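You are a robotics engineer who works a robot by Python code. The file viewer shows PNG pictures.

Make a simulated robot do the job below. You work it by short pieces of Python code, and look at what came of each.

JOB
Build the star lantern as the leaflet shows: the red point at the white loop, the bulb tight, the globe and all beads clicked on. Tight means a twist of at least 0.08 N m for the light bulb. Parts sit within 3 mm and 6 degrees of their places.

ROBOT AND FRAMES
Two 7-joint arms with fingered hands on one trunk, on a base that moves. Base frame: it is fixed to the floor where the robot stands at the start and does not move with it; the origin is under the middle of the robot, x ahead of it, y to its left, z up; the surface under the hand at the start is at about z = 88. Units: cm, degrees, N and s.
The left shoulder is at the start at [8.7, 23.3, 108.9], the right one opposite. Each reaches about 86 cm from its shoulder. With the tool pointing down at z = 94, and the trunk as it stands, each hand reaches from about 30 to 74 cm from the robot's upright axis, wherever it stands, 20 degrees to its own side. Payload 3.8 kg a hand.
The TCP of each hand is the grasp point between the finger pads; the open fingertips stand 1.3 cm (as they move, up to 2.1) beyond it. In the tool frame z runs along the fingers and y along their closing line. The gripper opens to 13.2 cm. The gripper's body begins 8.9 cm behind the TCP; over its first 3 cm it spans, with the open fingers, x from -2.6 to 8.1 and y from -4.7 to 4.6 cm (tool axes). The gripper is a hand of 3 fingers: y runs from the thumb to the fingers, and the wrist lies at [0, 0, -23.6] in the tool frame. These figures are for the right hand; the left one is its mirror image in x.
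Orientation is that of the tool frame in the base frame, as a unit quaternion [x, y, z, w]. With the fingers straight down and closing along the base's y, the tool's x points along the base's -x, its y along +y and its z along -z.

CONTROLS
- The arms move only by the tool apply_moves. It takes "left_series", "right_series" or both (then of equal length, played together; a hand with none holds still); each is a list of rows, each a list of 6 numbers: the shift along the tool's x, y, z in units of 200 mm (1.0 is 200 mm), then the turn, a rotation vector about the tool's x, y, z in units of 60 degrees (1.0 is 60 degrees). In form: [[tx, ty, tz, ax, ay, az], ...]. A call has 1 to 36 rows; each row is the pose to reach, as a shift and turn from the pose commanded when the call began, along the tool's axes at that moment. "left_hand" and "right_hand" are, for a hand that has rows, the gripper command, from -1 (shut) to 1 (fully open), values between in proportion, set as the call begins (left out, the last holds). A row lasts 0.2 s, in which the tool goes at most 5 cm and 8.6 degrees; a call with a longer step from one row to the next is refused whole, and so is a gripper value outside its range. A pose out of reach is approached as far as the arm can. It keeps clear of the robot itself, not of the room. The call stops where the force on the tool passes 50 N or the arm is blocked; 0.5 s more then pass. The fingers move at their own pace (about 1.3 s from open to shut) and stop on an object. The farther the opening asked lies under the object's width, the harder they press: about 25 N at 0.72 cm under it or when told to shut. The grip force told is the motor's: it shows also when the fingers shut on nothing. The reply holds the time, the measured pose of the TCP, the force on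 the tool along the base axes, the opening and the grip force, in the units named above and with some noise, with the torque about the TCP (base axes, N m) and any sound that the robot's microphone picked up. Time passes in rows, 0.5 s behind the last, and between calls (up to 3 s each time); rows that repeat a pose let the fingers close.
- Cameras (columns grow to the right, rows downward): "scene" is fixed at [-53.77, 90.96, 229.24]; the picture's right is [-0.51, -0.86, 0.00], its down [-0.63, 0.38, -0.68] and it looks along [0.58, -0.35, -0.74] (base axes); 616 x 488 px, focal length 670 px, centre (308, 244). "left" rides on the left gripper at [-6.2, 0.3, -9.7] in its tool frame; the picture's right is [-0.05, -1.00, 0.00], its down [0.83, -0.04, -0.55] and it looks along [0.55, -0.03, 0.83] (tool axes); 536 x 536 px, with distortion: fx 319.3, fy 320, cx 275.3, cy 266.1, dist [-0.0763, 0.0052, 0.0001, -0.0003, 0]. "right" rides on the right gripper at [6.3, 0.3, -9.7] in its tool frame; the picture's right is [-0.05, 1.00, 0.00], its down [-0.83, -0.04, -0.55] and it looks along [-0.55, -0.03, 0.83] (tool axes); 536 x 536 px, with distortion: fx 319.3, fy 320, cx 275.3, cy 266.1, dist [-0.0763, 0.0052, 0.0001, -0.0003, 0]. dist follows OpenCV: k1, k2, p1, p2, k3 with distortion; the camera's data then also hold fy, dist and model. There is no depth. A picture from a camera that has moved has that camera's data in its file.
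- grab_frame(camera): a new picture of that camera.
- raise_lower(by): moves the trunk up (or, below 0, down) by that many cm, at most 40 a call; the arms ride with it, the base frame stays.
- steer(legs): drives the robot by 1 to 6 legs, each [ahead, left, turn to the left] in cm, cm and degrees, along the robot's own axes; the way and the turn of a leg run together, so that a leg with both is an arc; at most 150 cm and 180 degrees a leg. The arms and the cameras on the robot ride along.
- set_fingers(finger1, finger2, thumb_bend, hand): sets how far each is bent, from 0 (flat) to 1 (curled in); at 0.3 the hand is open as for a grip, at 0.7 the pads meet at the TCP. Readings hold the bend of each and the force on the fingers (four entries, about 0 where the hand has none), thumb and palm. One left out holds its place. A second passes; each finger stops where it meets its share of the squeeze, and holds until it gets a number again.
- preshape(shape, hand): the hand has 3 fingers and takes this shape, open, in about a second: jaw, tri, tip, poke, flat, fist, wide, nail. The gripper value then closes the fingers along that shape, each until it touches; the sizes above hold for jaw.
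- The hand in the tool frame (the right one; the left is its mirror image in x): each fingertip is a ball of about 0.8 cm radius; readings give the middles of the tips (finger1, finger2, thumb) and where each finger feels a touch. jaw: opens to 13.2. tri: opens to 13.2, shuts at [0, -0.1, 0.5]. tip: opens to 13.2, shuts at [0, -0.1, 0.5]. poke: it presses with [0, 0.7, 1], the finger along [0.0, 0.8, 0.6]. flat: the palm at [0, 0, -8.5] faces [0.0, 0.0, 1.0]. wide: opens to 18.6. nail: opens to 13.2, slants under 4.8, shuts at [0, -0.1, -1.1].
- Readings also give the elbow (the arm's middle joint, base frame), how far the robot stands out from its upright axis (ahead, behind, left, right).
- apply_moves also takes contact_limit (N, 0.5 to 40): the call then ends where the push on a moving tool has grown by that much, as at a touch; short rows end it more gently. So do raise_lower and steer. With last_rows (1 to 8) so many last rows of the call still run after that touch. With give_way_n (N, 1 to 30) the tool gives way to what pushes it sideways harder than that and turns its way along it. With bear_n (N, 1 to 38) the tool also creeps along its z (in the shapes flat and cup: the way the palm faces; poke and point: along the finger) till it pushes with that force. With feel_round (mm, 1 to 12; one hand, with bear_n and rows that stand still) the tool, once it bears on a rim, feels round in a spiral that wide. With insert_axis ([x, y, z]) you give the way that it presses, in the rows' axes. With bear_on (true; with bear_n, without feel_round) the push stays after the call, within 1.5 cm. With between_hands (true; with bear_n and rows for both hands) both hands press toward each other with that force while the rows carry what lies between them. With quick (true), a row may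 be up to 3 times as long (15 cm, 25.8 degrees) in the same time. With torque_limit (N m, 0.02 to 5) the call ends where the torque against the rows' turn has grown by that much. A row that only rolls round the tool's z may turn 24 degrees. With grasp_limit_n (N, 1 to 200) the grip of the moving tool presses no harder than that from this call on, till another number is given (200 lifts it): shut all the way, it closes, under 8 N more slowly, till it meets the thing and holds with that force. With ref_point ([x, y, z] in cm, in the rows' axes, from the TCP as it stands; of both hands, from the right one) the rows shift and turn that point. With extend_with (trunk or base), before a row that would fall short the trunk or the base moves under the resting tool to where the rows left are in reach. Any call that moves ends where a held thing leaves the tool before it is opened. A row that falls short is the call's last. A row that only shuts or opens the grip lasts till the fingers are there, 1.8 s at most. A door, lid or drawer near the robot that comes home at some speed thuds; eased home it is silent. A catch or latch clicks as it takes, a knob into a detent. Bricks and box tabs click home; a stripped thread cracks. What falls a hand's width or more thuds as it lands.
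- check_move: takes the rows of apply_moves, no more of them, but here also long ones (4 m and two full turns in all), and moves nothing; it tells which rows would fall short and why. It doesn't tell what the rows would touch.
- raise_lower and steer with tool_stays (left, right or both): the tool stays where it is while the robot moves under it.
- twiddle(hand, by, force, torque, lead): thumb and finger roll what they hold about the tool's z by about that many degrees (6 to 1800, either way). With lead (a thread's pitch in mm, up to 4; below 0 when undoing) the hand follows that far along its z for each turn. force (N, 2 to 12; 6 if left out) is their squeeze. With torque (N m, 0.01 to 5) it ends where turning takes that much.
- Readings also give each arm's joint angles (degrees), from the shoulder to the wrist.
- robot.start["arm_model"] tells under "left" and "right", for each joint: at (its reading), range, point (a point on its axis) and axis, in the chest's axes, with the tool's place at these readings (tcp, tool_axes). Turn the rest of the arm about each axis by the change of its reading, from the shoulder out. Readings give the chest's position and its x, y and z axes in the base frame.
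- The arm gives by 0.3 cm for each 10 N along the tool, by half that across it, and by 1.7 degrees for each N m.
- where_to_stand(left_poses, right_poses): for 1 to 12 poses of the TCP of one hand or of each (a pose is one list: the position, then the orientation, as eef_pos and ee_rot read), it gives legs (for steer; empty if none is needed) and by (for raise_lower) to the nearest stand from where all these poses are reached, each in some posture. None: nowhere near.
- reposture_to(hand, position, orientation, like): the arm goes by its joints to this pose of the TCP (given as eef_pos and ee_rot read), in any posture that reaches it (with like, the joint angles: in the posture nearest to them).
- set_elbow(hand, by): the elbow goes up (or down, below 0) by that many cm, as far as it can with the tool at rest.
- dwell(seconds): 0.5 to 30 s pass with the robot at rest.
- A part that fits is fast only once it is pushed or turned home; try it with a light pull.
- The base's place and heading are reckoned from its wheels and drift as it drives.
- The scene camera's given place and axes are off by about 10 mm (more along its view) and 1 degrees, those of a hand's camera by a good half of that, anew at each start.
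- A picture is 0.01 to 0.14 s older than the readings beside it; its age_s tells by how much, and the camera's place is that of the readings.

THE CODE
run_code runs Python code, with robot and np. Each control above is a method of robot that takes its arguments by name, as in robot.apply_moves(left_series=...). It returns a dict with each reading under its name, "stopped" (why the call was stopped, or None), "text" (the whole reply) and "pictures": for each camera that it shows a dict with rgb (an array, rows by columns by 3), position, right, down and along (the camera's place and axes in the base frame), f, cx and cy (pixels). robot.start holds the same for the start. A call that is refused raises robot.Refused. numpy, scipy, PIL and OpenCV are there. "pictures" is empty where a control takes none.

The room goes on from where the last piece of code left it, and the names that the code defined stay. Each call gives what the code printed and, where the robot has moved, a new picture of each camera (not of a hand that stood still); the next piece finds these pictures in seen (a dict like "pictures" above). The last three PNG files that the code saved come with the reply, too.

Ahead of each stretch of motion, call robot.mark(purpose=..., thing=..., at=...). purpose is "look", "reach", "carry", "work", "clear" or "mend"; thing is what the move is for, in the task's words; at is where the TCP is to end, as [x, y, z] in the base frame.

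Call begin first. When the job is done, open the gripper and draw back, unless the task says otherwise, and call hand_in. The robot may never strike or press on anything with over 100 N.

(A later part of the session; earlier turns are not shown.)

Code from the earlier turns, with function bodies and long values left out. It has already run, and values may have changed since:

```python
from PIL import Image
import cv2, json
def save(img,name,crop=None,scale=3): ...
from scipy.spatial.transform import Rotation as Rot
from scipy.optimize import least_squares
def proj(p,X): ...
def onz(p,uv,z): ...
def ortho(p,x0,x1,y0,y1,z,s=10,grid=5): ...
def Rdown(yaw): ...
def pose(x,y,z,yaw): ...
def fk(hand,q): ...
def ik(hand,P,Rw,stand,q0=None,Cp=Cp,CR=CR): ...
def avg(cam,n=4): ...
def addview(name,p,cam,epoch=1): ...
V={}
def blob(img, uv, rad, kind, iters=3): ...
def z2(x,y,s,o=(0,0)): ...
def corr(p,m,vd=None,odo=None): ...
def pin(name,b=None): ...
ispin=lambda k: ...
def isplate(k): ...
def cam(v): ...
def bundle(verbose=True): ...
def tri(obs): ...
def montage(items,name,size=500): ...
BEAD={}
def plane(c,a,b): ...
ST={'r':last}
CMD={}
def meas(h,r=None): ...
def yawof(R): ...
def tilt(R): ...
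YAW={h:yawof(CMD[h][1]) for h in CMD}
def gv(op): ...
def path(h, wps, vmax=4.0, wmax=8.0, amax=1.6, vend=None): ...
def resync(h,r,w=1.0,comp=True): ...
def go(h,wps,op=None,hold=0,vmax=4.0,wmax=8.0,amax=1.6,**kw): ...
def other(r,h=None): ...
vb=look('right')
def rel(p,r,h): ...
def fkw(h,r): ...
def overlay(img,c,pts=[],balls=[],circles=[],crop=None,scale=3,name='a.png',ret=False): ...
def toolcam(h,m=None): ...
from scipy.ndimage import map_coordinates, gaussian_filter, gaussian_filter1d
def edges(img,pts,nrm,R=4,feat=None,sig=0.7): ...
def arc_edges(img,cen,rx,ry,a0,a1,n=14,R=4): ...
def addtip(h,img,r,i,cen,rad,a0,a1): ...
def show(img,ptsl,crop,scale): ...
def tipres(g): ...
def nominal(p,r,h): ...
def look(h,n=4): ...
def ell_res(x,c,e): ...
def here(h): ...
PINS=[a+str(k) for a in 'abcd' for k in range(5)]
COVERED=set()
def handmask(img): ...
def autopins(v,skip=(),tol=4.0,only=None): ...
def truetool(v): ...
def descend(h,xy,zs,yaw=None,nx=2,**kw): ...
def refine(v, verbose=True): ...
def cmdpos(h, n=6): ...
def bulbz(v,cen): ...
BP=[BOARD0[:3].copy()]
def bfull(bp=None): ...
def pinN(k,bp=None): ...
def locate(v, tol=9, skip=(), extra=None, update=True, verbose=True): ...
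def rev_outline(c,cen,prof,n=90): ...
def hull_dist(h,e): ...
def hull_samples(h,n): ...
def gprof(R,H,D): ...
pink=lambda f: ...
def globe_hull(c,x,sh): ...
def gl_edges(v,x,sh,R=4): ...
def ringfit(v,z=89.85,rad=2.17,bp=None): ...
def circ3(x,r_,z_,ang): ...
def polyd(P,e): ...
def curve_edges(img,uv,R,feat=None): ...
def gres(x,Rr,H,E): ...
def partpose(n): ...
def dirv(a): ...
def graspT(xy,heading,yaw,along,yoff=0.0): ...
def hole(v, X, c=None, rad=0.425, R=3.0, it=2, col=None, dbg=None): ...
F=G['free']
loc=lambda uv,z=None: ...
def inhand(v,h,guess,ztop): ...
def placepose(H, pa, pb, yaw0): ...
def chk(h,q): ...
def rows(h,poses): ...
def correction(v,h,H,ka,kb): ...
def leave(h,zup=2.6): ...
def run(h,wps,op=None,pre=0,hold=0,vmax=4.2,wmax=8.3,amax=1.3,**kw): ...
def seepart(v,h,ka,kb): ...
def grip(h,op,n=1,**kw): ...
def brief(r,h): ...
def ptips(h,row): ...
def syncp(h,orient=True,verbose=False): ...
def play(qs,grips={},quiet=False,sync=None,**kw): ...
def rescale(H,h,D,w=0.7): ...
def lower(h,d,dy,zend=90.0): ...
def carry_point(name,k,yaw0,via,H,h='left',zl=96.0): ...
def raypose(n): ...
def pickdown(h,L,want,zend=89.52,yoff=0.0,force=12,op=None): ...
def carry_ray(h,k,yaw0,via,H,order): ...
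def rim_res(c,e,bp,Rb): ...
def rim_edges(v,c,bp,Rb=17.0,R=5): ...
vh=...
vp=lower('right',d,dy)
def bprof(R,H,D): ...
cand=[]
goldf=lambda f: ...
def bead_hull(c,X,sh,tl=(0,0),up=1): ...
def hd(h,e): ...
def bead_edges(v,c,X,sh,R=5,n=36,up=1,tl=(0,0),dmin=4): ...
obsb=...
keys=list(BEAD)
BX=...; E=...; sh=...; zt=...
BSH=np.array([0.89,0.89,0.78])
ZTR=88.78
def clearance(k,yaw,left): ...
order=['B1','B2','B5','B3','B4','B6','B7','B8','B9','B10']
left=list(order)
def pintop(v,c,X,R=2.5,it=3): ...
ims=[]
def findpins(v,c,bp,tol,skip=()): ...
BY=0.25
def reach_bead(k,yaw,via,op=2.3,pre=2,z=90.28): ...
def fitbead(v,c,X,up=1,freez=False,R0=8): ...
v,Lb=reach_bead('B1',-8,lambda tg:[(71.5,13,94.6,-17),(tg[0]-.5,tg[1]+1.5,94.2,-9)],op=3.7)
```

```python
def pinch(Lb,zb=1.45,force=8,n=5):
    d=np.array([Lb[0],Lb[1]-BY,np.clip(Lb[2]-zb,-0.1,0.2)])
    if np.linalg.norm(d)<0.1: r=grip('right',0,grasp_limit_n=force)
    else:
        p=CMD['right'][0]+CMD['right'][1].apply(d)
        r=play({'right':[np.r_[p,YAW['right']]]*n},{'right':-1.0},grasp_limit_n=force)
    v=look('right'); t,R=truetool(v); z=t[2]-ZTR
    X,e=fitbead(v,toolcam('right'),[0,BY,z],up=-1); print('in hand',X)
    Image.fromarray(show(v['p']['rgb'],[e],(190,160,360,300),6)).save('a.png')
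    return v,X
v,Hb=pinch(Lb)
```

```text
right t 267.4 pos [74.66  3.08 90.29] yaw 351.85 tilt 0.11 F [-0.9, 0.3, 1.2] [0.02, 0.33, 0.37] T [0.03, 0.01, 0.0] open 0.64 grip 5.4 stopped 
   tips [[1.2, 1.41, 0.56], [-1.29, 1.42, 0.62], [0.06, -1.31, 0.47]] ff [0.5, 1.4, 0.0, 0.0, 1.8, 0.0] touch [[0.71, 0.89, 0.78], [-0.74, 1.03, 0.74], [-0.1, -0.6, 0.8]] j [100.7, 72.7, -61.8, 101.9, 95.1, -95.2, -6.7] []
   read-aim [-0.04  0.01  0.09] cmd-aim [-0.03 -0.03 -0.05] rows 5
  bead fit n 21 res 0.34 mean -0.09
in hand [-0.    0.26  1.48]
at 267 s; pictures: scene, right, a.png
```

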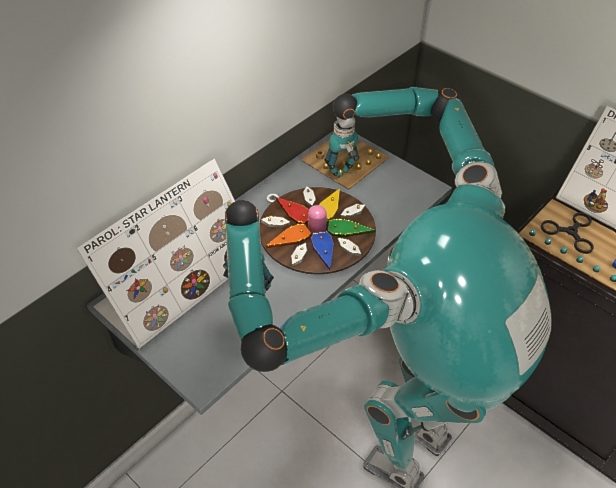

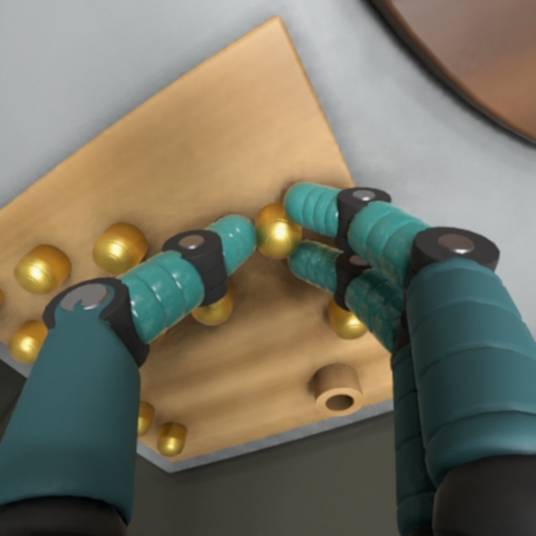

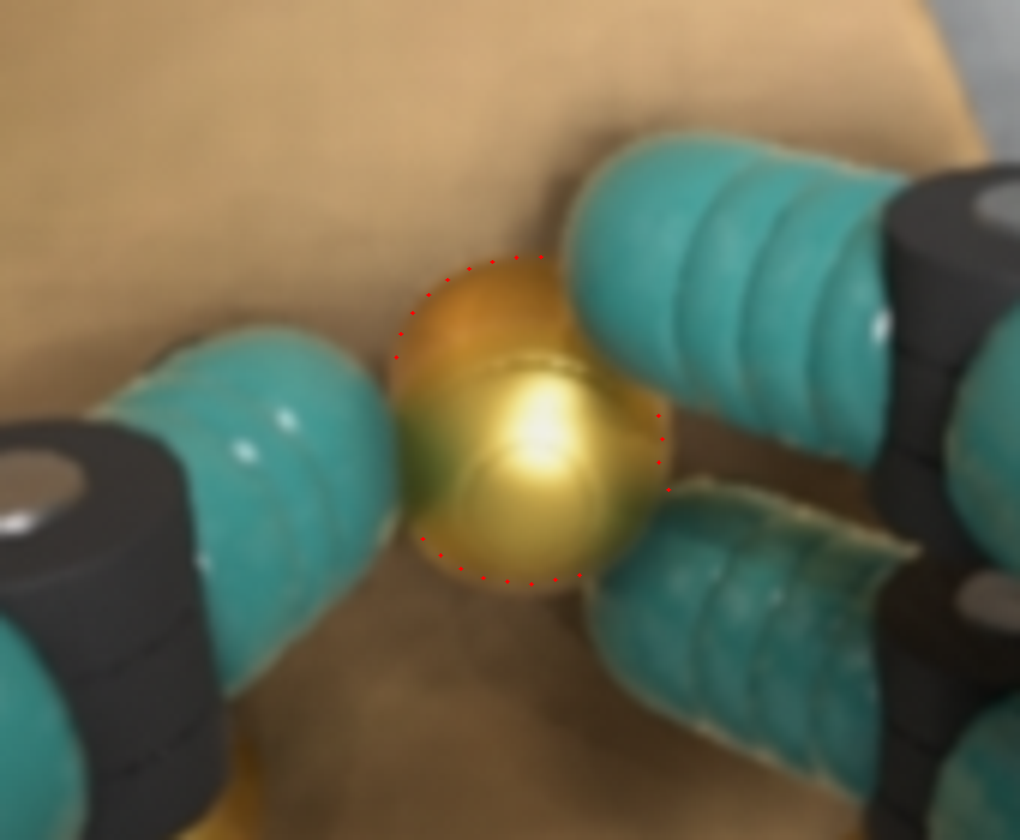

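```python
robot.mark(purpose="mend",thing="bead",at=[float(x) for x in CMD['right'][0]-[0,0,0.25]])
z0=CMD['right'][0][2]; print(z0)
r=descend('right',CMD['right'][0][:2],[z0,z0-0.08,z0-0.16,z0-0.24,z0-0.32,z0-0.4,z0-0.48,z0-0.56],contact_limit=2.0,grips={'right':gv(1.5)})
```

```text
90.14999999999999
right t 269.8 pos [74.68  3.1  90.11] yaw 351.85 tilt 0.11 F [0.3, 0.0, 0.4]  T [-0.01, 0.01, -0.01] open 1.63 grip 0.2 stopped stopped in row 6 (right hand): the force on the tool changed by as much as 
   tips [[1.17, 1.65, 0.49], [-1.16, 1.6, 0.49], [0.07, -1.72, 0.4]] ff [0.0, 0.9, 0.0, 0.1, 0.0, 0.0] touch [None, [-1.27, 1.45, 1.52], None] j [100.5, 72.6, -61.8, 101.9, 94.9, -95.0, -6.6] []
   read-aim [0.   0.06 0.52] cmd-aim [ 0.02 -0.01  0.4 ] rows 8
at 270 s; pictures: scene, right
```

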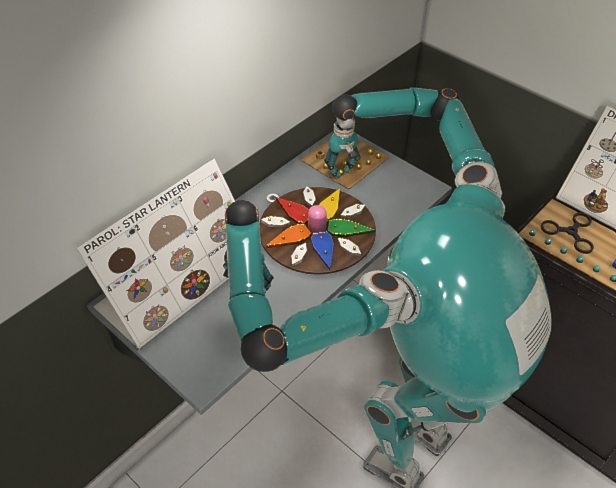

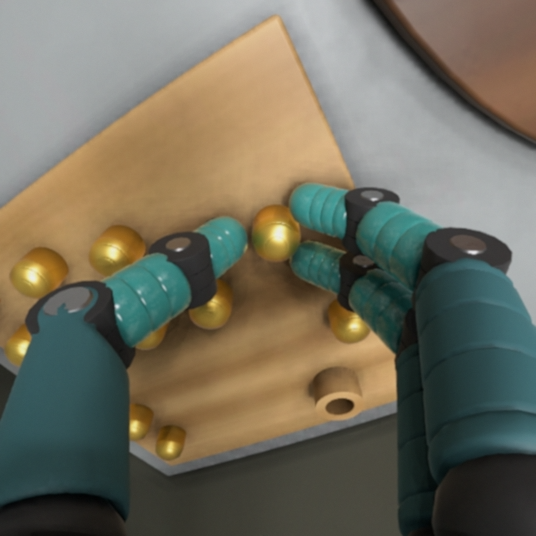

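```python
r=grip('right',0,n=2,grasp_limit_n=8)
v=look('right'); t,R=truetool(v); print(t)
X,e=fitbead(v,toolcam('right'),[0,BY,t[2]-ZTR],up=-1); print('in hand',X)
Image.fromarray(show(v['p']['rgb'],[e],(190,160,360,300),6)).save('a.png')
```

```text
right t 271.3 pos [74.69  3.1  90.1 ] yaw 351.85 tilt 0.11 F [-0.5, 0.2, 2.1] [0.0, 0.14, 0.95] T [0.04, -0.01, -0.02] open 0.98 grip 7.1 stopped 
   tips [[1.25, 1.19, 0.47], [-1.18, 1.1, 0.52], [0.05, -1.41, 0.38]] ff [2.3, 3.5, 0.1, 0.0, 5.3, 0.0] touch [[0.77, 0.84, 0.37], [-0.78, 0.8, 0.56], [-0.01, -0.74, 0.44]] j [100.5, 72.6, -61.8, 101.9, 94.9, -95.1, -6.6] []
[74.68  3.07 90.09]
  bead fit n 20 res 0.29 mean 0.02
in hand [0.02 0.14 1.31]
at 271 s; pictures: scene, right, a.png
```

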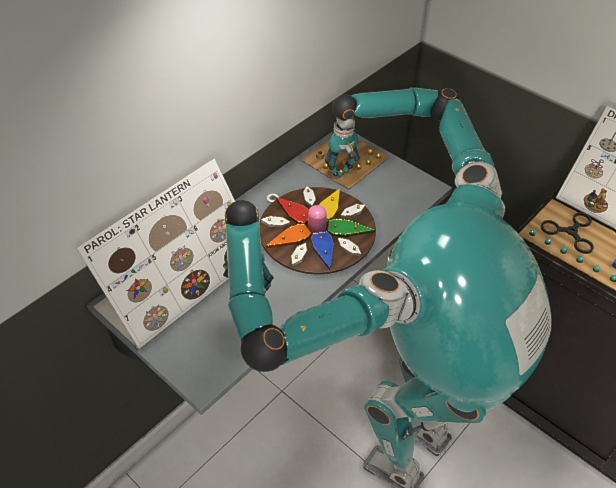

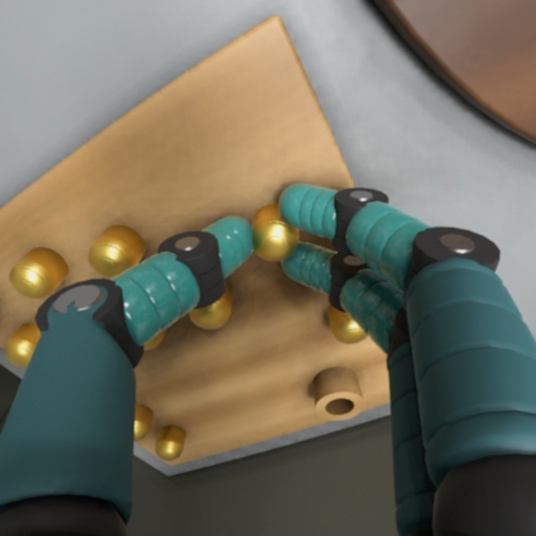

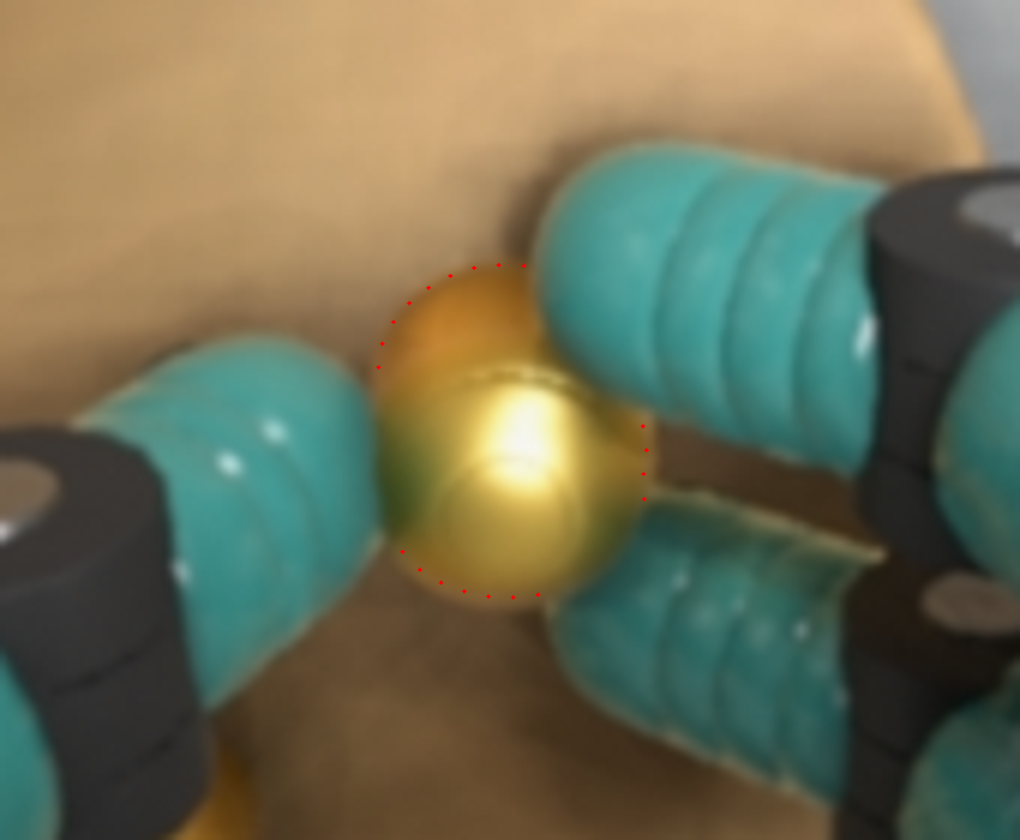

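```python
BP[0]=np.array([58.66,21.40,16.92])
def carry_bead(k,Hb,via,yaw=None,zh=94.3):
    yaw=YAW['right'] if yaw is None else yaw
    xy=(pinN(k)-Rdown(yaw).apply(Hb))[:2]
    p=CMD['right'][0].copy(); y0=YAW['right']
    robot.mark(purpose="carry",thing="bead",at=[float(xy[0]),float(xy[1]),91.7])
    r=run('right',[(p[0],p[1],92.4,y0)]+via(xy,yaw)+[(*xy,zh,yaw)],hold=1,amax=1.1)
    return aim_bead(k,Hb)
def aim_bead(k,Hb,v=None,extra=None,skip=()):
    v=v or look('right'); X,e=fitbead(v,toolcam('right'),Hb,up=-1,R0=5); print('in hand',X,'was',Hb)
    bp0=BP[0].copy(); locate(v,tol=7,skip=[k]+list(skip),extra=extra,update=False); BP[0]=bp0+0.4*(v['bp']-bp0)
    t,R=truetool(v); d=(pinN(k,v['bp'])-(t+R.apply(X)))[:2]; print('correction',d,'tool z %.2f tilt %.2f'%(t[2],tilt(R)),'true-cmd',t-CMD['right'][0])
    a=overlay(v['p']['rgb'],cam(v),pts=[pinN(k_,v['bp']) for k_ in PINS if k_ not in COVERED],scale=1.6,ret=True)
    P=pinN(k,v['bp'])
    b=overlay(v['p']['rgb'],cam(v),circles=[(P,0.25),(P-[0,0,0.85],0.4)],crop=(225,160,325,280),scale=a.shape[0]/120,ret=True)
    for q in e:
        q=(q-np.array([225,160])+.5)*a.shape[0]/120; cv2.circle(b,(int(q[0]),int(q[1])),2,(255,0,0),-1)
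    n=min(a.shape[0],b.shape[0]); Image.fromarray(np.hstack([a[:n],b[:n]])).save('a.png')
    return v,X,d
vh,Hb,d=carry_bead('b4',np.array([0.0,0.14,1.35]),lambda xy,yw:[(72.5,5.2,95.0,yw),(xy[0]+2.2,xy[1]-2,95.3,yw)])
```

```text
10 rows: every row is in reach
right t 273.5 pos [64.91 12.17 94.35] yaw 351.74 tilt 0.00 F [-0.1, 0.3, 0.5]  T [-0.03, 0.01, 0.02] open 0.9 grip 7.5 stopped 
   tips [[1.25, 1.19, 0.47], [-1.18, 1.1, 0.52], [0.02, -1.31, 0.46]] ff [3.4, 4.2, 0.0, 0.0, 7.0, 0.0] touch [[0.71, 0.84, 0.37], [-0.68, 0.79, 0.61], [0.14, -0.79, 0.55]] j [110.0, 59.8, -61.3, 109.9, 99.4, -99.8, 16.6] []
   read-aim [-0.03 -0.07  0.05] cmd-aim [0.01 0.04 0.02] rows 10
  bead fit n 12 res 0.50 mean 0.30
in hand [0.02 0.11 1.35] was [0.   0.14 1.35]
right62 pins ['a0', 'c3', 'd3'] board [58.57 21.32 16.95] moved [-0.09 -0.08  0.03] vd [ 0.02 -0.02  0.  ] rms 0.27 []
correction [ 0.01 -0.01] tool z 94.33 tilt 0.08 true-cmd [-0.08 -0.08  0.01]
at 273 s; pictures: scene, right, a.png
```

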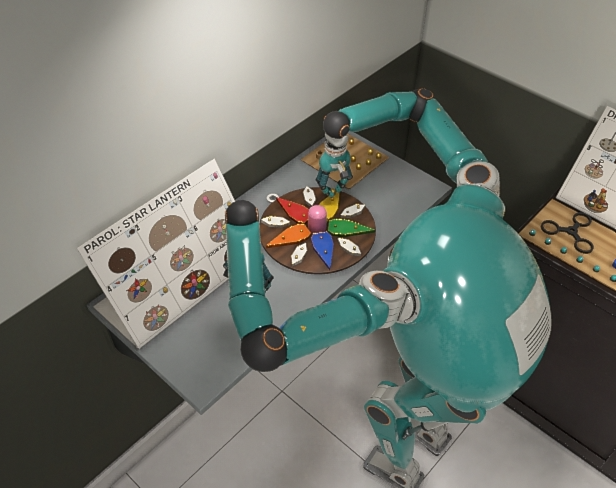

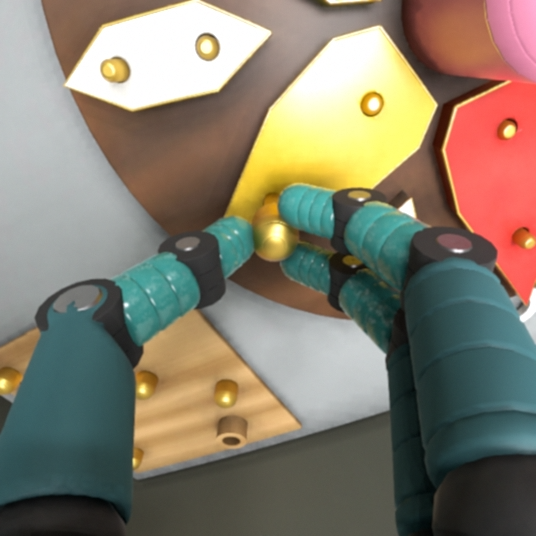

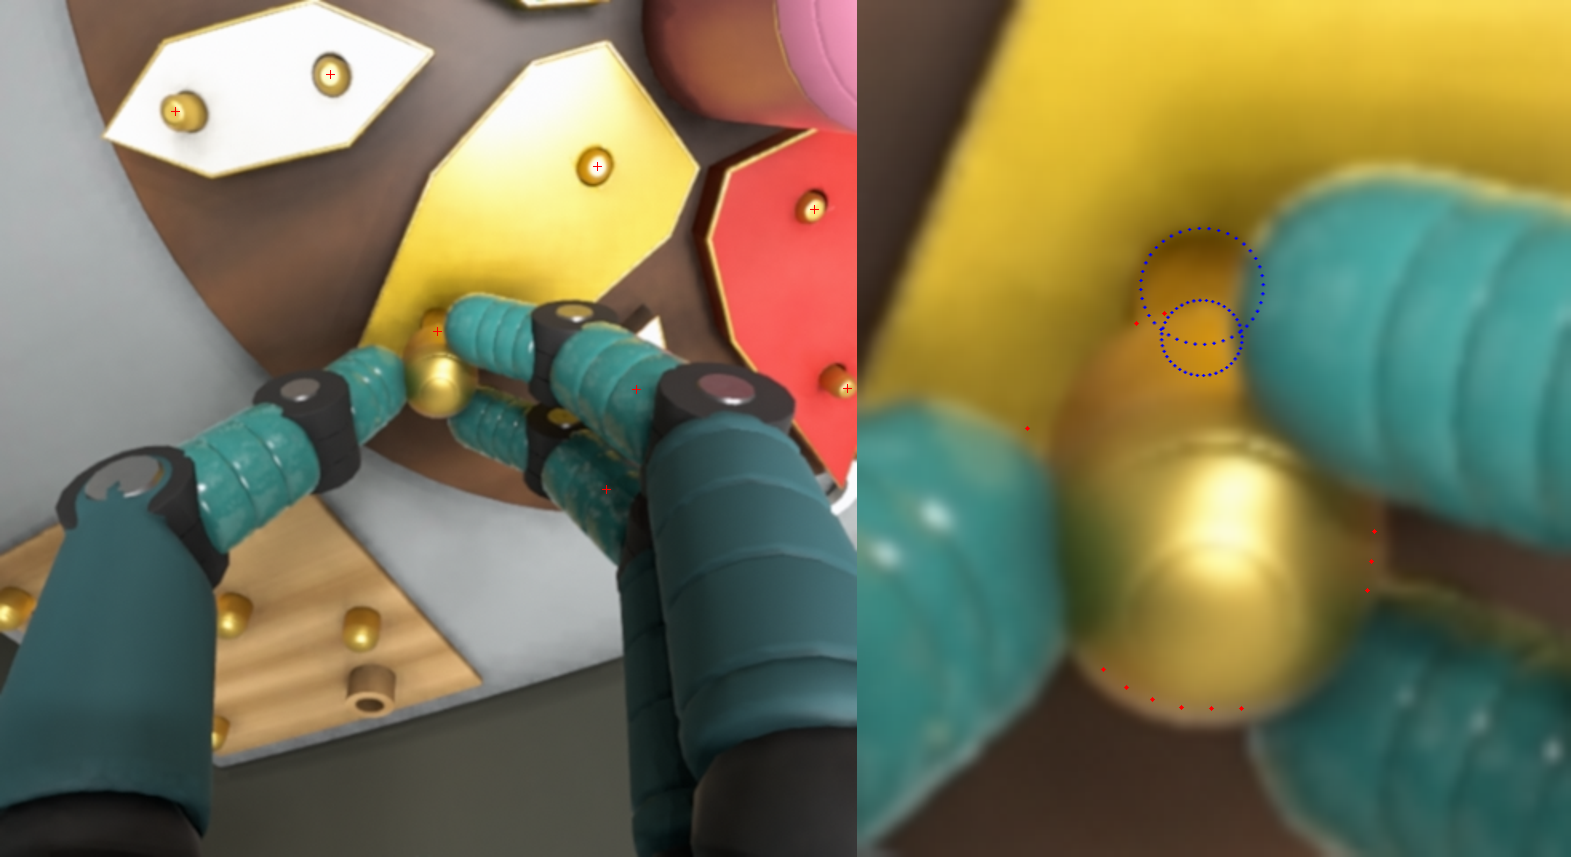

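```python
def press(k,d,zend=91.25,lim=9):
    h='right'; z0=CMD[h][0][2]; P=pinN(k)
    robot.mark(purpose="work",thing="bead",at=[float(P[0]),float(P[1]),91.7])
    zs=[z0-0.25]+list(np.arange(z0-0.7,92.75,-0.42))+[92.55,92.32,92.12]+list(np.arange(91.95,zend-.01,-0.14))
    r=descend(h,CMD[h][0][:2]+d,zs,contact_limit=lim)
    v=look(h); save(v['p']['rgb'],'a.png',(170,140,380,320),5); return r
r=press('b4',d)
```

```text
right t 276.2 pos [64.93 12.24 91.63] yaw 351.85 tilt 0.11 F [-0.2, -0.6, 6.9]  T [-0.05, -0.02, 0.01] open 0.96 grip 8.5 stopped 
   tips [[1.25, 1.19, 0.47], [-1.18, 1.1, 0.52], [0.02, -1.31, 0.46]] ff [3.1, 5.4, 0.1, 0.0, 10.8, 0.0] touch [[0.72, 0.7, 0.29], [-0.76, 0.79, 0.62], [-0.02, -0.88, 0.59]] j [107.1, 59.6, -62.4, 111.1, 96.5, -97.6, 16.6] ['heard: snap']
   read-aim [-0.03 -0.03  0.38] cmd-aim [ 0.01 -0.    0.  ] rows 13
at 276 s; pictures: scene, right, a.png
```

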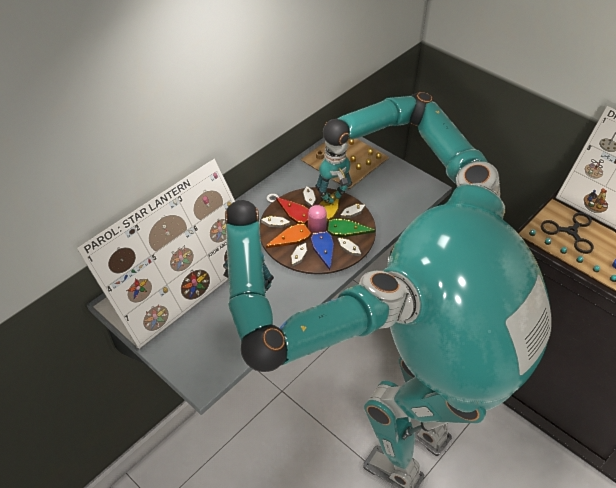

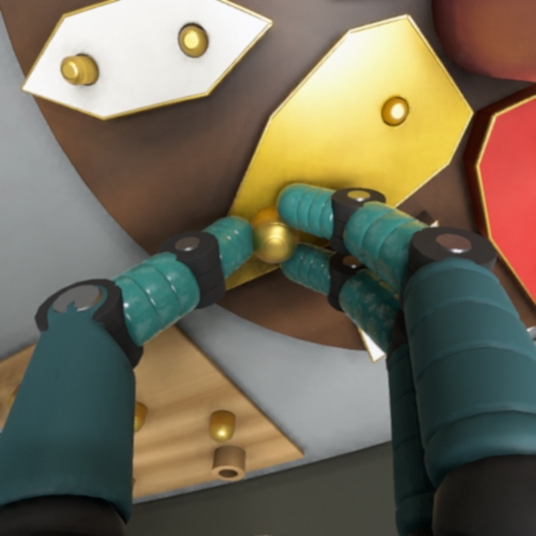

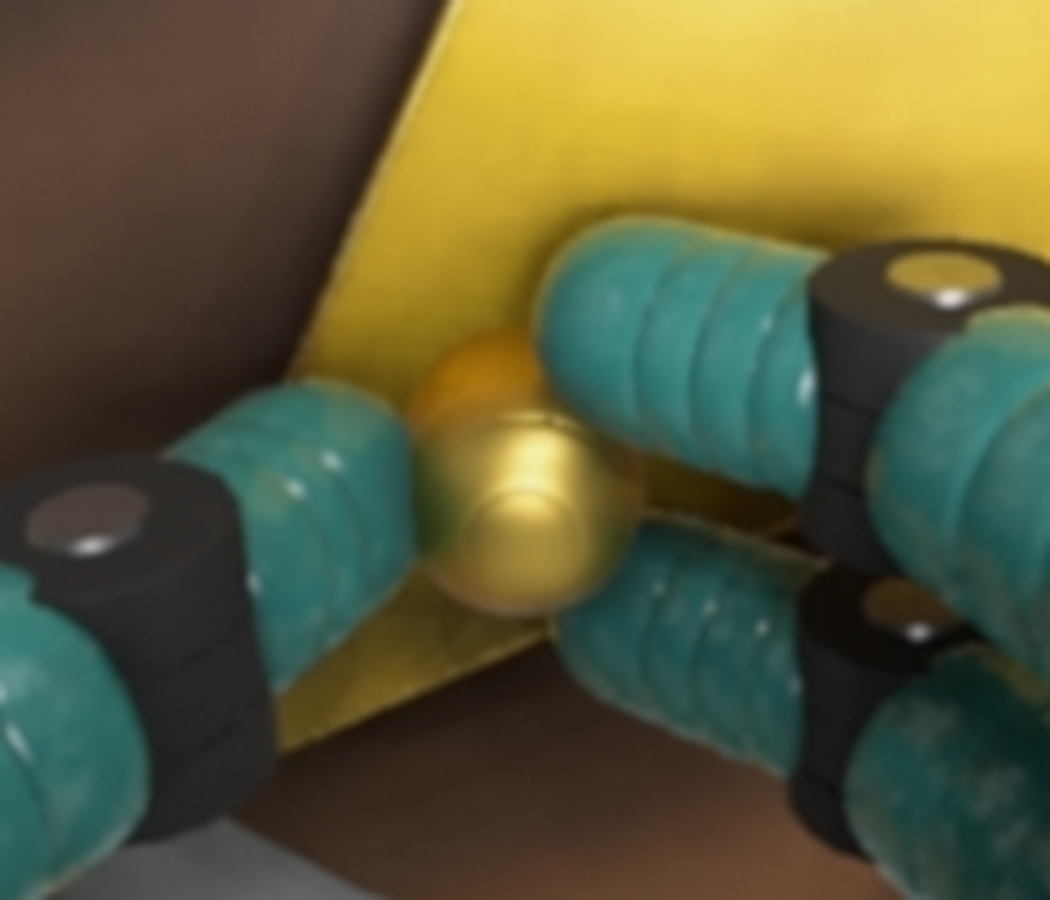

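```python
def tug(k,dz=0.25):
    z=meas('right')[0][2]+0.01*ST['r']['right_contact_force'][2]; p=CMD['right'][0]
    r=play({'right':[np.r_[p[:2],zz,YAW['right']] for zz in ((p[2]+z+dz)/2,z+dz,z+dz,z+dz)]})
    return r['right_mean force'][2]
print(tug('b4',0.2))
```

```text
right t 277.2 pos [64.96 12.3  91.87] yaw 351.85 tilt 0.11 F [-0.8, -1.7, -2.7] [-0.26, -2.03, -2.78] T [0.03, -0.01, 0.02] open 0.91 grip 7.6 stopped 
   tips [[1.25, 1.19, 0.47], [-1.15, 1.2, 0.45], [0.08, -1.34, 0.39]] ff [3.0, 3.3, 0.1, 0.0, 6.6, 0.1] touch [[0.75, 0.72, 0.5], [-0.73, 0.66, 0.48], [-0.01, -0.69, 0.5]] j [107.4, 59.4, -62.3, 110.8, 96.8, -98.0, 16.5] []
   read-aim [-0.01  0.03 -0.03] cmd-aim [ 0.   -0.08 -0.03] rows 4
-2.78
at 277 s; pictures: scene
```

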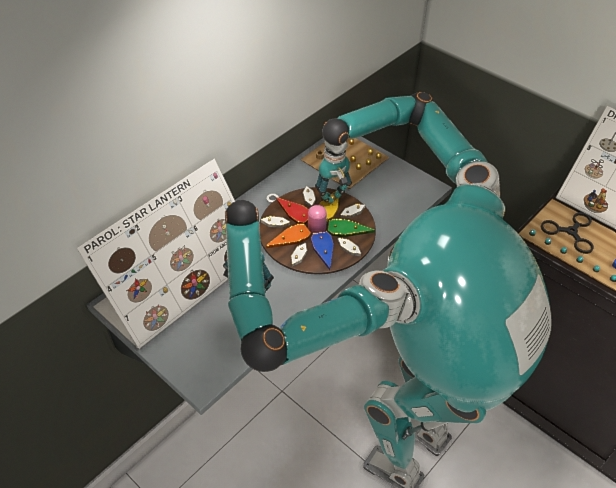

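```python
COVERED.add('b4'); BY=0.17
def pinch(Lb,zb=1.33,force=8,n=4):
    d=np.array([Lb[0],Lb[1]-BY,np.clip(Lb[2]-zb,-0.05,0.2)])
    if np.linalg.norm(d[:2])<0.13 and d[2]<0.05: r=grip('right',0,n=2,grasp_limit_n=force)
    else:
        p=CMD['right'][0]+CMD['right'][1].apply(d)
        r=play({'right':[np.r_[p,YAW['right']]]*n},{'right':-1.0},grasp_limit_n=force)
    v=look('right'); t,R=truetool(v); z=t[2]-ZTR
    X,e=fitbead(v,toolcam('right'),[0,BY,z],up=-1,R0=6); print('in hand',X)
    Image.fromarray(show(v['p']['rgb'],[e],(190,160,360,300),5)).save('b.png')
    return v,X
v,Lb=reach_bead('B2',15,lambda tg:[(68,11,95.0,-3),(tg[0]-2,tg[1]+.9,94.4,13)],op=2.3,z=90.1)
v,Hb=pinch(Lb)
```

```text
13 rows: every row is in reach
right t 281.0 pos [79.68  5.56 90.06] yaw 15.06 tilt 0.34 F [1.2, -0.6, 0.2]  T [-0.01, -0.03, -0.01] open 2.25 grip 0.0 stopped 
   tips [[1.22, 1.96, 0.49], [-1.16, 1.91, 0.42], [-0.04, -2.1, 0.41]] ff [0.1, 0.0, 0.1, 0.1, 0.0, 0.0] touch None j [103.5, 64.7, -62.3, 86.5, 91.7, -97.6, -37.3] []
   read-aim [-0.13  0.06 -0.04] cmd-aim [-0.03  0.02  0.01] rows 13
  bead fit n 40 res 0.82 mean -0.43
bead B2 [79.6   5.61 88.78] moved [-0.16 -0.05] in tool [0.06 0.09 1.29]
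right t 282.3 pos [79.68  5.55 90.09] yaw 15.06 tilt 0.34 F [0.5, -0.9, 0.2] [0.07, 0.15, 0.13] T [0.0, -0.01, -0.02] open 0.83 grip 8.2 stopped 
   tips [[1.23, 1.16, 0.49], [-1.24, 1.11, 0.48], [-0.01, -1.28, 0.39]] ff [4.3, 2.6, 0.0, 0.0, 6.0, 0.1] touch [[0.71, 0.82, 0.49], [-0.77, 0.79, 0.38], [-0.02, -0.63, 0.45]] j [103.5, 64.7, -62.3, 86.6, 91.7, -97.6, -37.3] []
  bead fit n 16 res 0.69 mean -0.68
in hand [0.01 0.2  1.32]
at 282 s; pictures: scene, right, a.png, b.png
```

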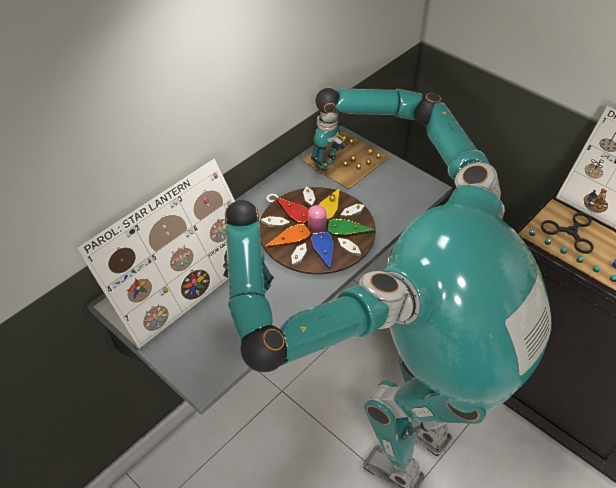

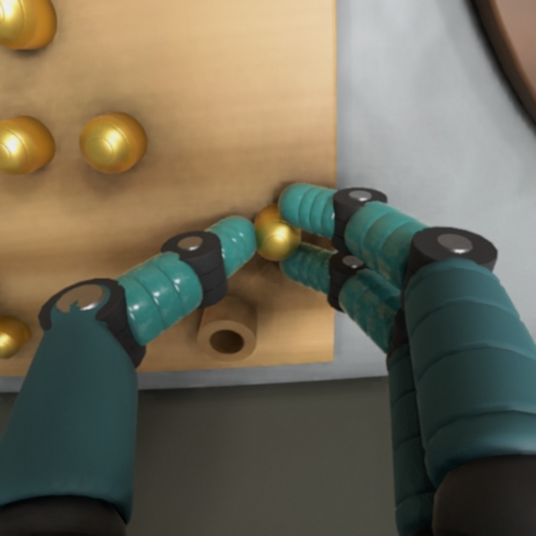

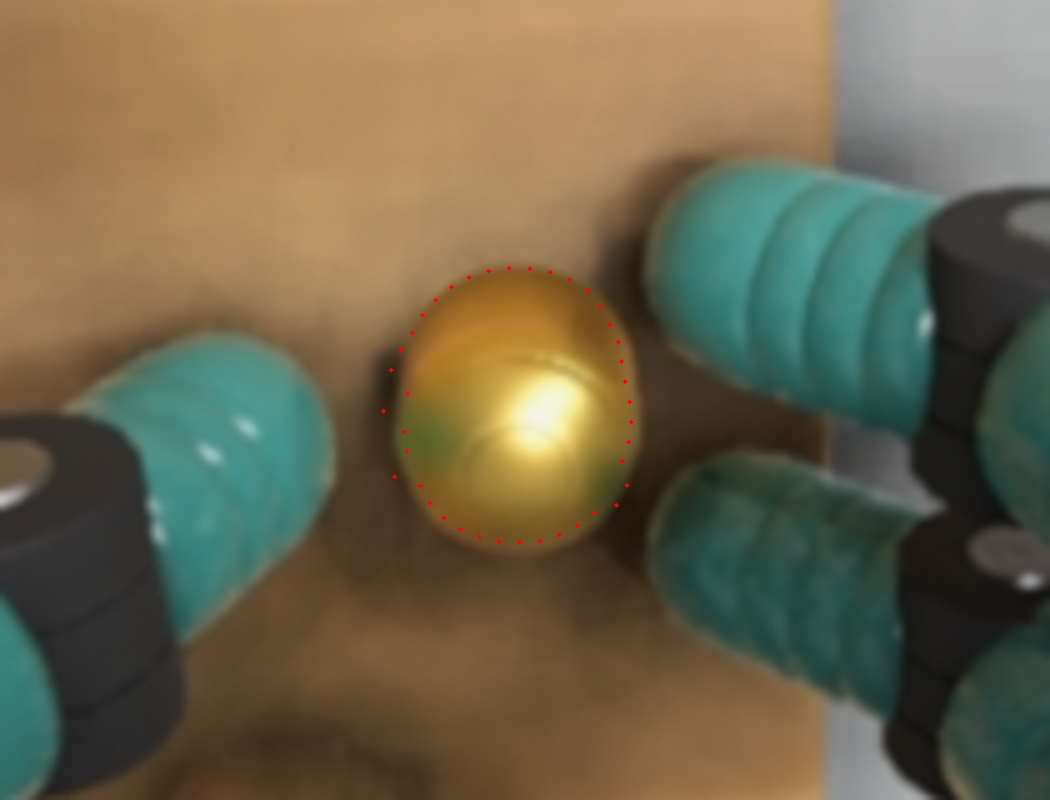

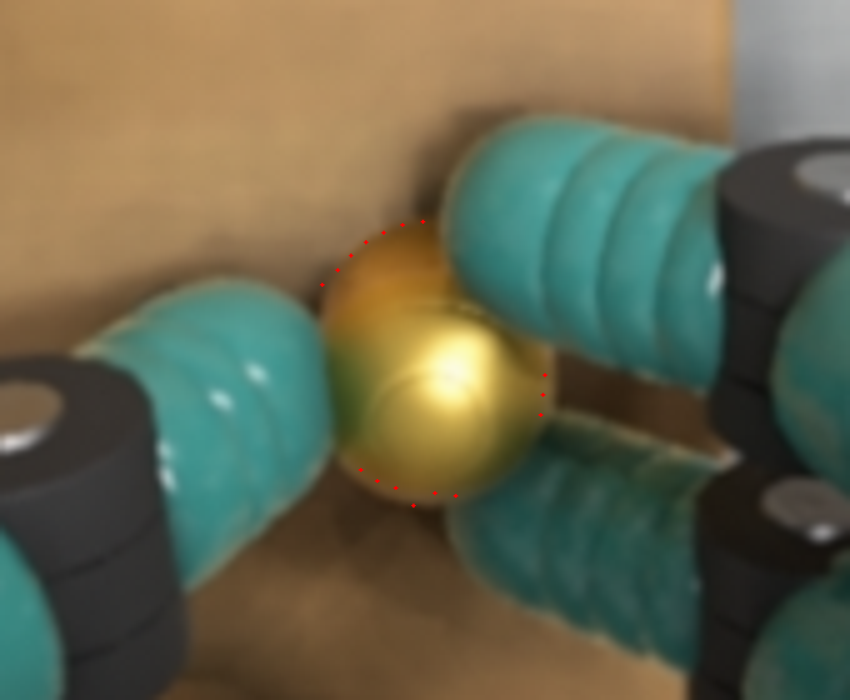

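```python
print(CMD, YAW, Hb, COVERED)
print(BX)
print({k:np.round(pinN(k),2) for k in ['b0','b1','b2','b3','b4','d0','d1','d2','d3','d4']})
```

```text
{'left': (array([ 40.03,  51.99, 102.08]), Rotation.from_matrix(array([[ 0.5 , -0.87,  0.  ],
                            [-0.87, -0.5 ,  0.  ],
                            [-0.  , -0.  , -1.  ]]))), 'right': (array([79.77,  5.52, 90.11]), Rotation.from_matrix(array([[-0.97, -0.26,  0.  ],
                            [-0.26,  0.97,  0.  ],
                            [-0.  ,  0.  , -1.  ]])))} {'left': np.float64(120.0321051890537), 'right': np.float64(14.99755014171069)} [0.01 0.2  1.32] {'b4'}
{'B1': array([74.84,  3.34]), 'B2': array([79.76,  5.67]), 'B3': array([77.62, -0.15]), 'B4': array([78.28, -3.47]), 'B5': array([74.4 , -3.01]), 'B6': array([74.65, -6.82]), 'B7': array([ 75.4 , -11.23]), 'B8': array([ 78.41, -10.14]), 'B9': array([85.63, -7.57]), 'B10': array([88.24, -6.36])}
{'b0': array([69.15, 24.57, 91.16]), 'b1': array([58.83, 32.37, 91.16]), 'b2': array([48.23, 24.96, 91.16]), 'b3': array([51.99, 12.59, 91.16]), 'b4': array([64.92, 12.35, 91.16]), 'd0': array([66.95, 32.38, 91.16]), 'd1': array([50.72, 32.68, 91.16]), 'd2': array([45.42, 17.35, 91.16]), 'd3': array([58.37,  7.56, 91.16]), 'd4': array([71.67, 16.86, 91.16])}
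at 282 s; pictures: none, as the robot has not moved
```

```python
vh,Hb,d=carry_bead('b0',np.array([0,Hb[1],1.35]),lambda xy,yw:[(78.0,8.8,94.6,yw),(xy[0]+1.3,xy[1]-2.4,95.0,yw)])
```

```text
12 rows: every row is in reach
right t 284.9 pos [69.   24.39 94.16] yaw 15.17 tilt 0.16 F [-0.3, -0.6, -0.5]  T [0.0, 0.0, -0.01] open 0.85 grip 5.7 stopped 
   tips [[1.23, 1.16, 0.49], [-1.24, 1.11, 0.48], [0.04, -1.23, 0.36]] ff [3.8, 2.0, 0.1, 0.0, 4.5, 0.0] touch [[0.71, 0.96, 0.54], [-0.83, 0.82, 0.44], [0.02, -0.57, 0.52]] j [115.9, 38.3, -64.4, 79.0, 92.3, -101.3, -16.2] []
   read-aim [-0.2   0.01 -0.14] cmd-aim [ 0.01  0.03 -0.02] rows 12
  bead fit n 15 res 0.63 mean 0.08
in hand [0.03 0.2  1.35] was [0.   0.2  1.35]
right66 pins ['c0', 'c4', 'd0'] board [58.56 21.28 17.16] moved [-0.06 -0.09  0.22] vd [ 0.04  0.03 -0.  ] rms 0.26 []
correction [ 0.09 -0.05] tool z 94.19 tilt 0.20 true-cmd [-0.14 -0.03 -0.08]
at 285 s; pictures: scene, right, a.png
```

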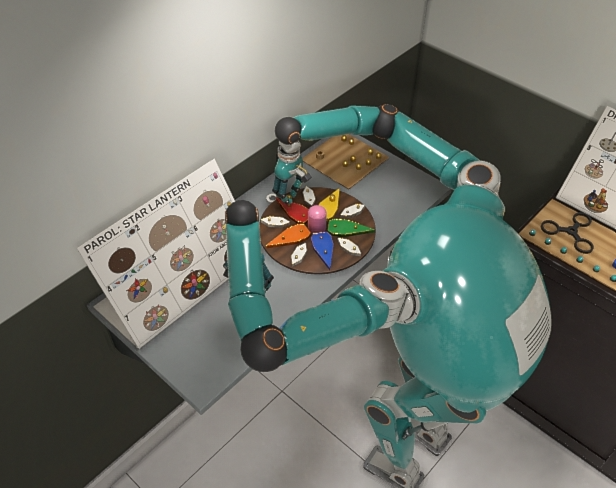

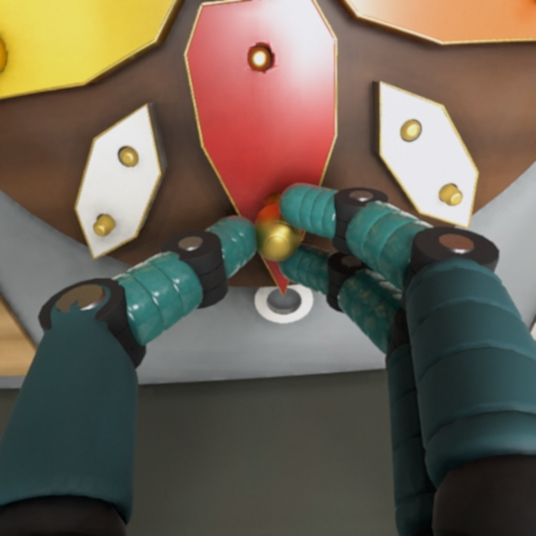

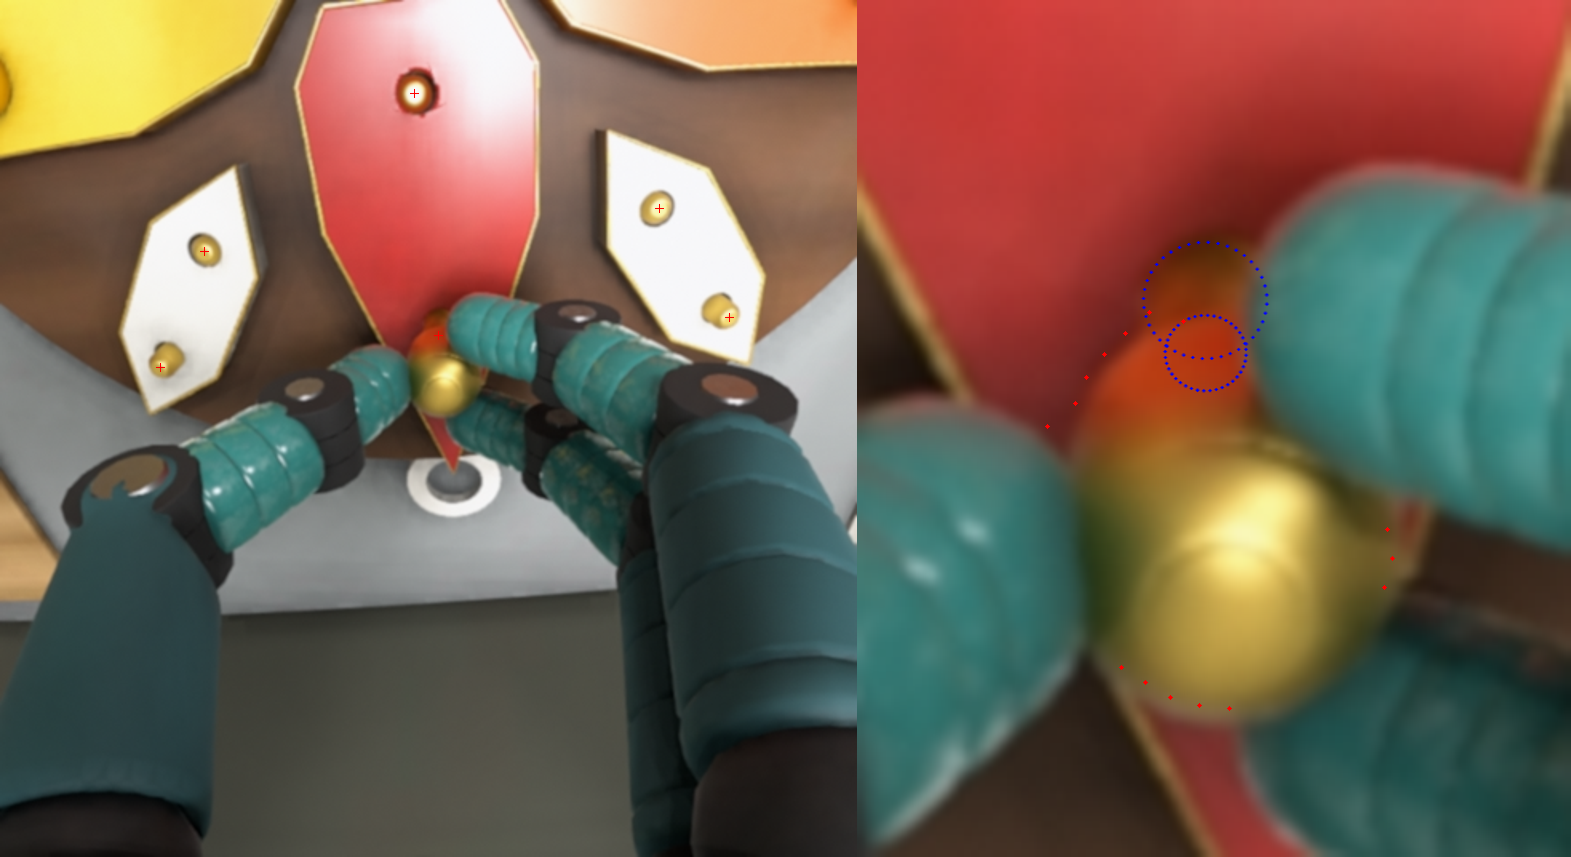

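```python
r=press('b0',d)
```

```text
right t 287.9 pos [69.22 24.39 91.67] yaw 15.06 tilt 0.23 F [0.0, -0.4, 6.4]  T [0.04, -0.01, 0.01] open 0.76 grip 7.8 stopped 
   tips [[1.23, 1.16, 0.49], [-1.24, 1.11, 0.48], [-0.05, -1.19, 0.35]] ff [6.0, 4.5, 0.0, 0.1, 8.3, 0.1] touch [[0.71, 0.84, 0.52], [-0.82, 0.82, 0.76], [0.04, -0.49, 0.33]] j [113.2, 38.3, -65.0, 80.3, 90.4, -99.1, -16.1] ['heard: snap']
   read-aim [-0.08  0.03  0.42] cmd-aim [-0.03  0.    0.02] rows 12
at 288 s; pictures: scene, right, a.png
```

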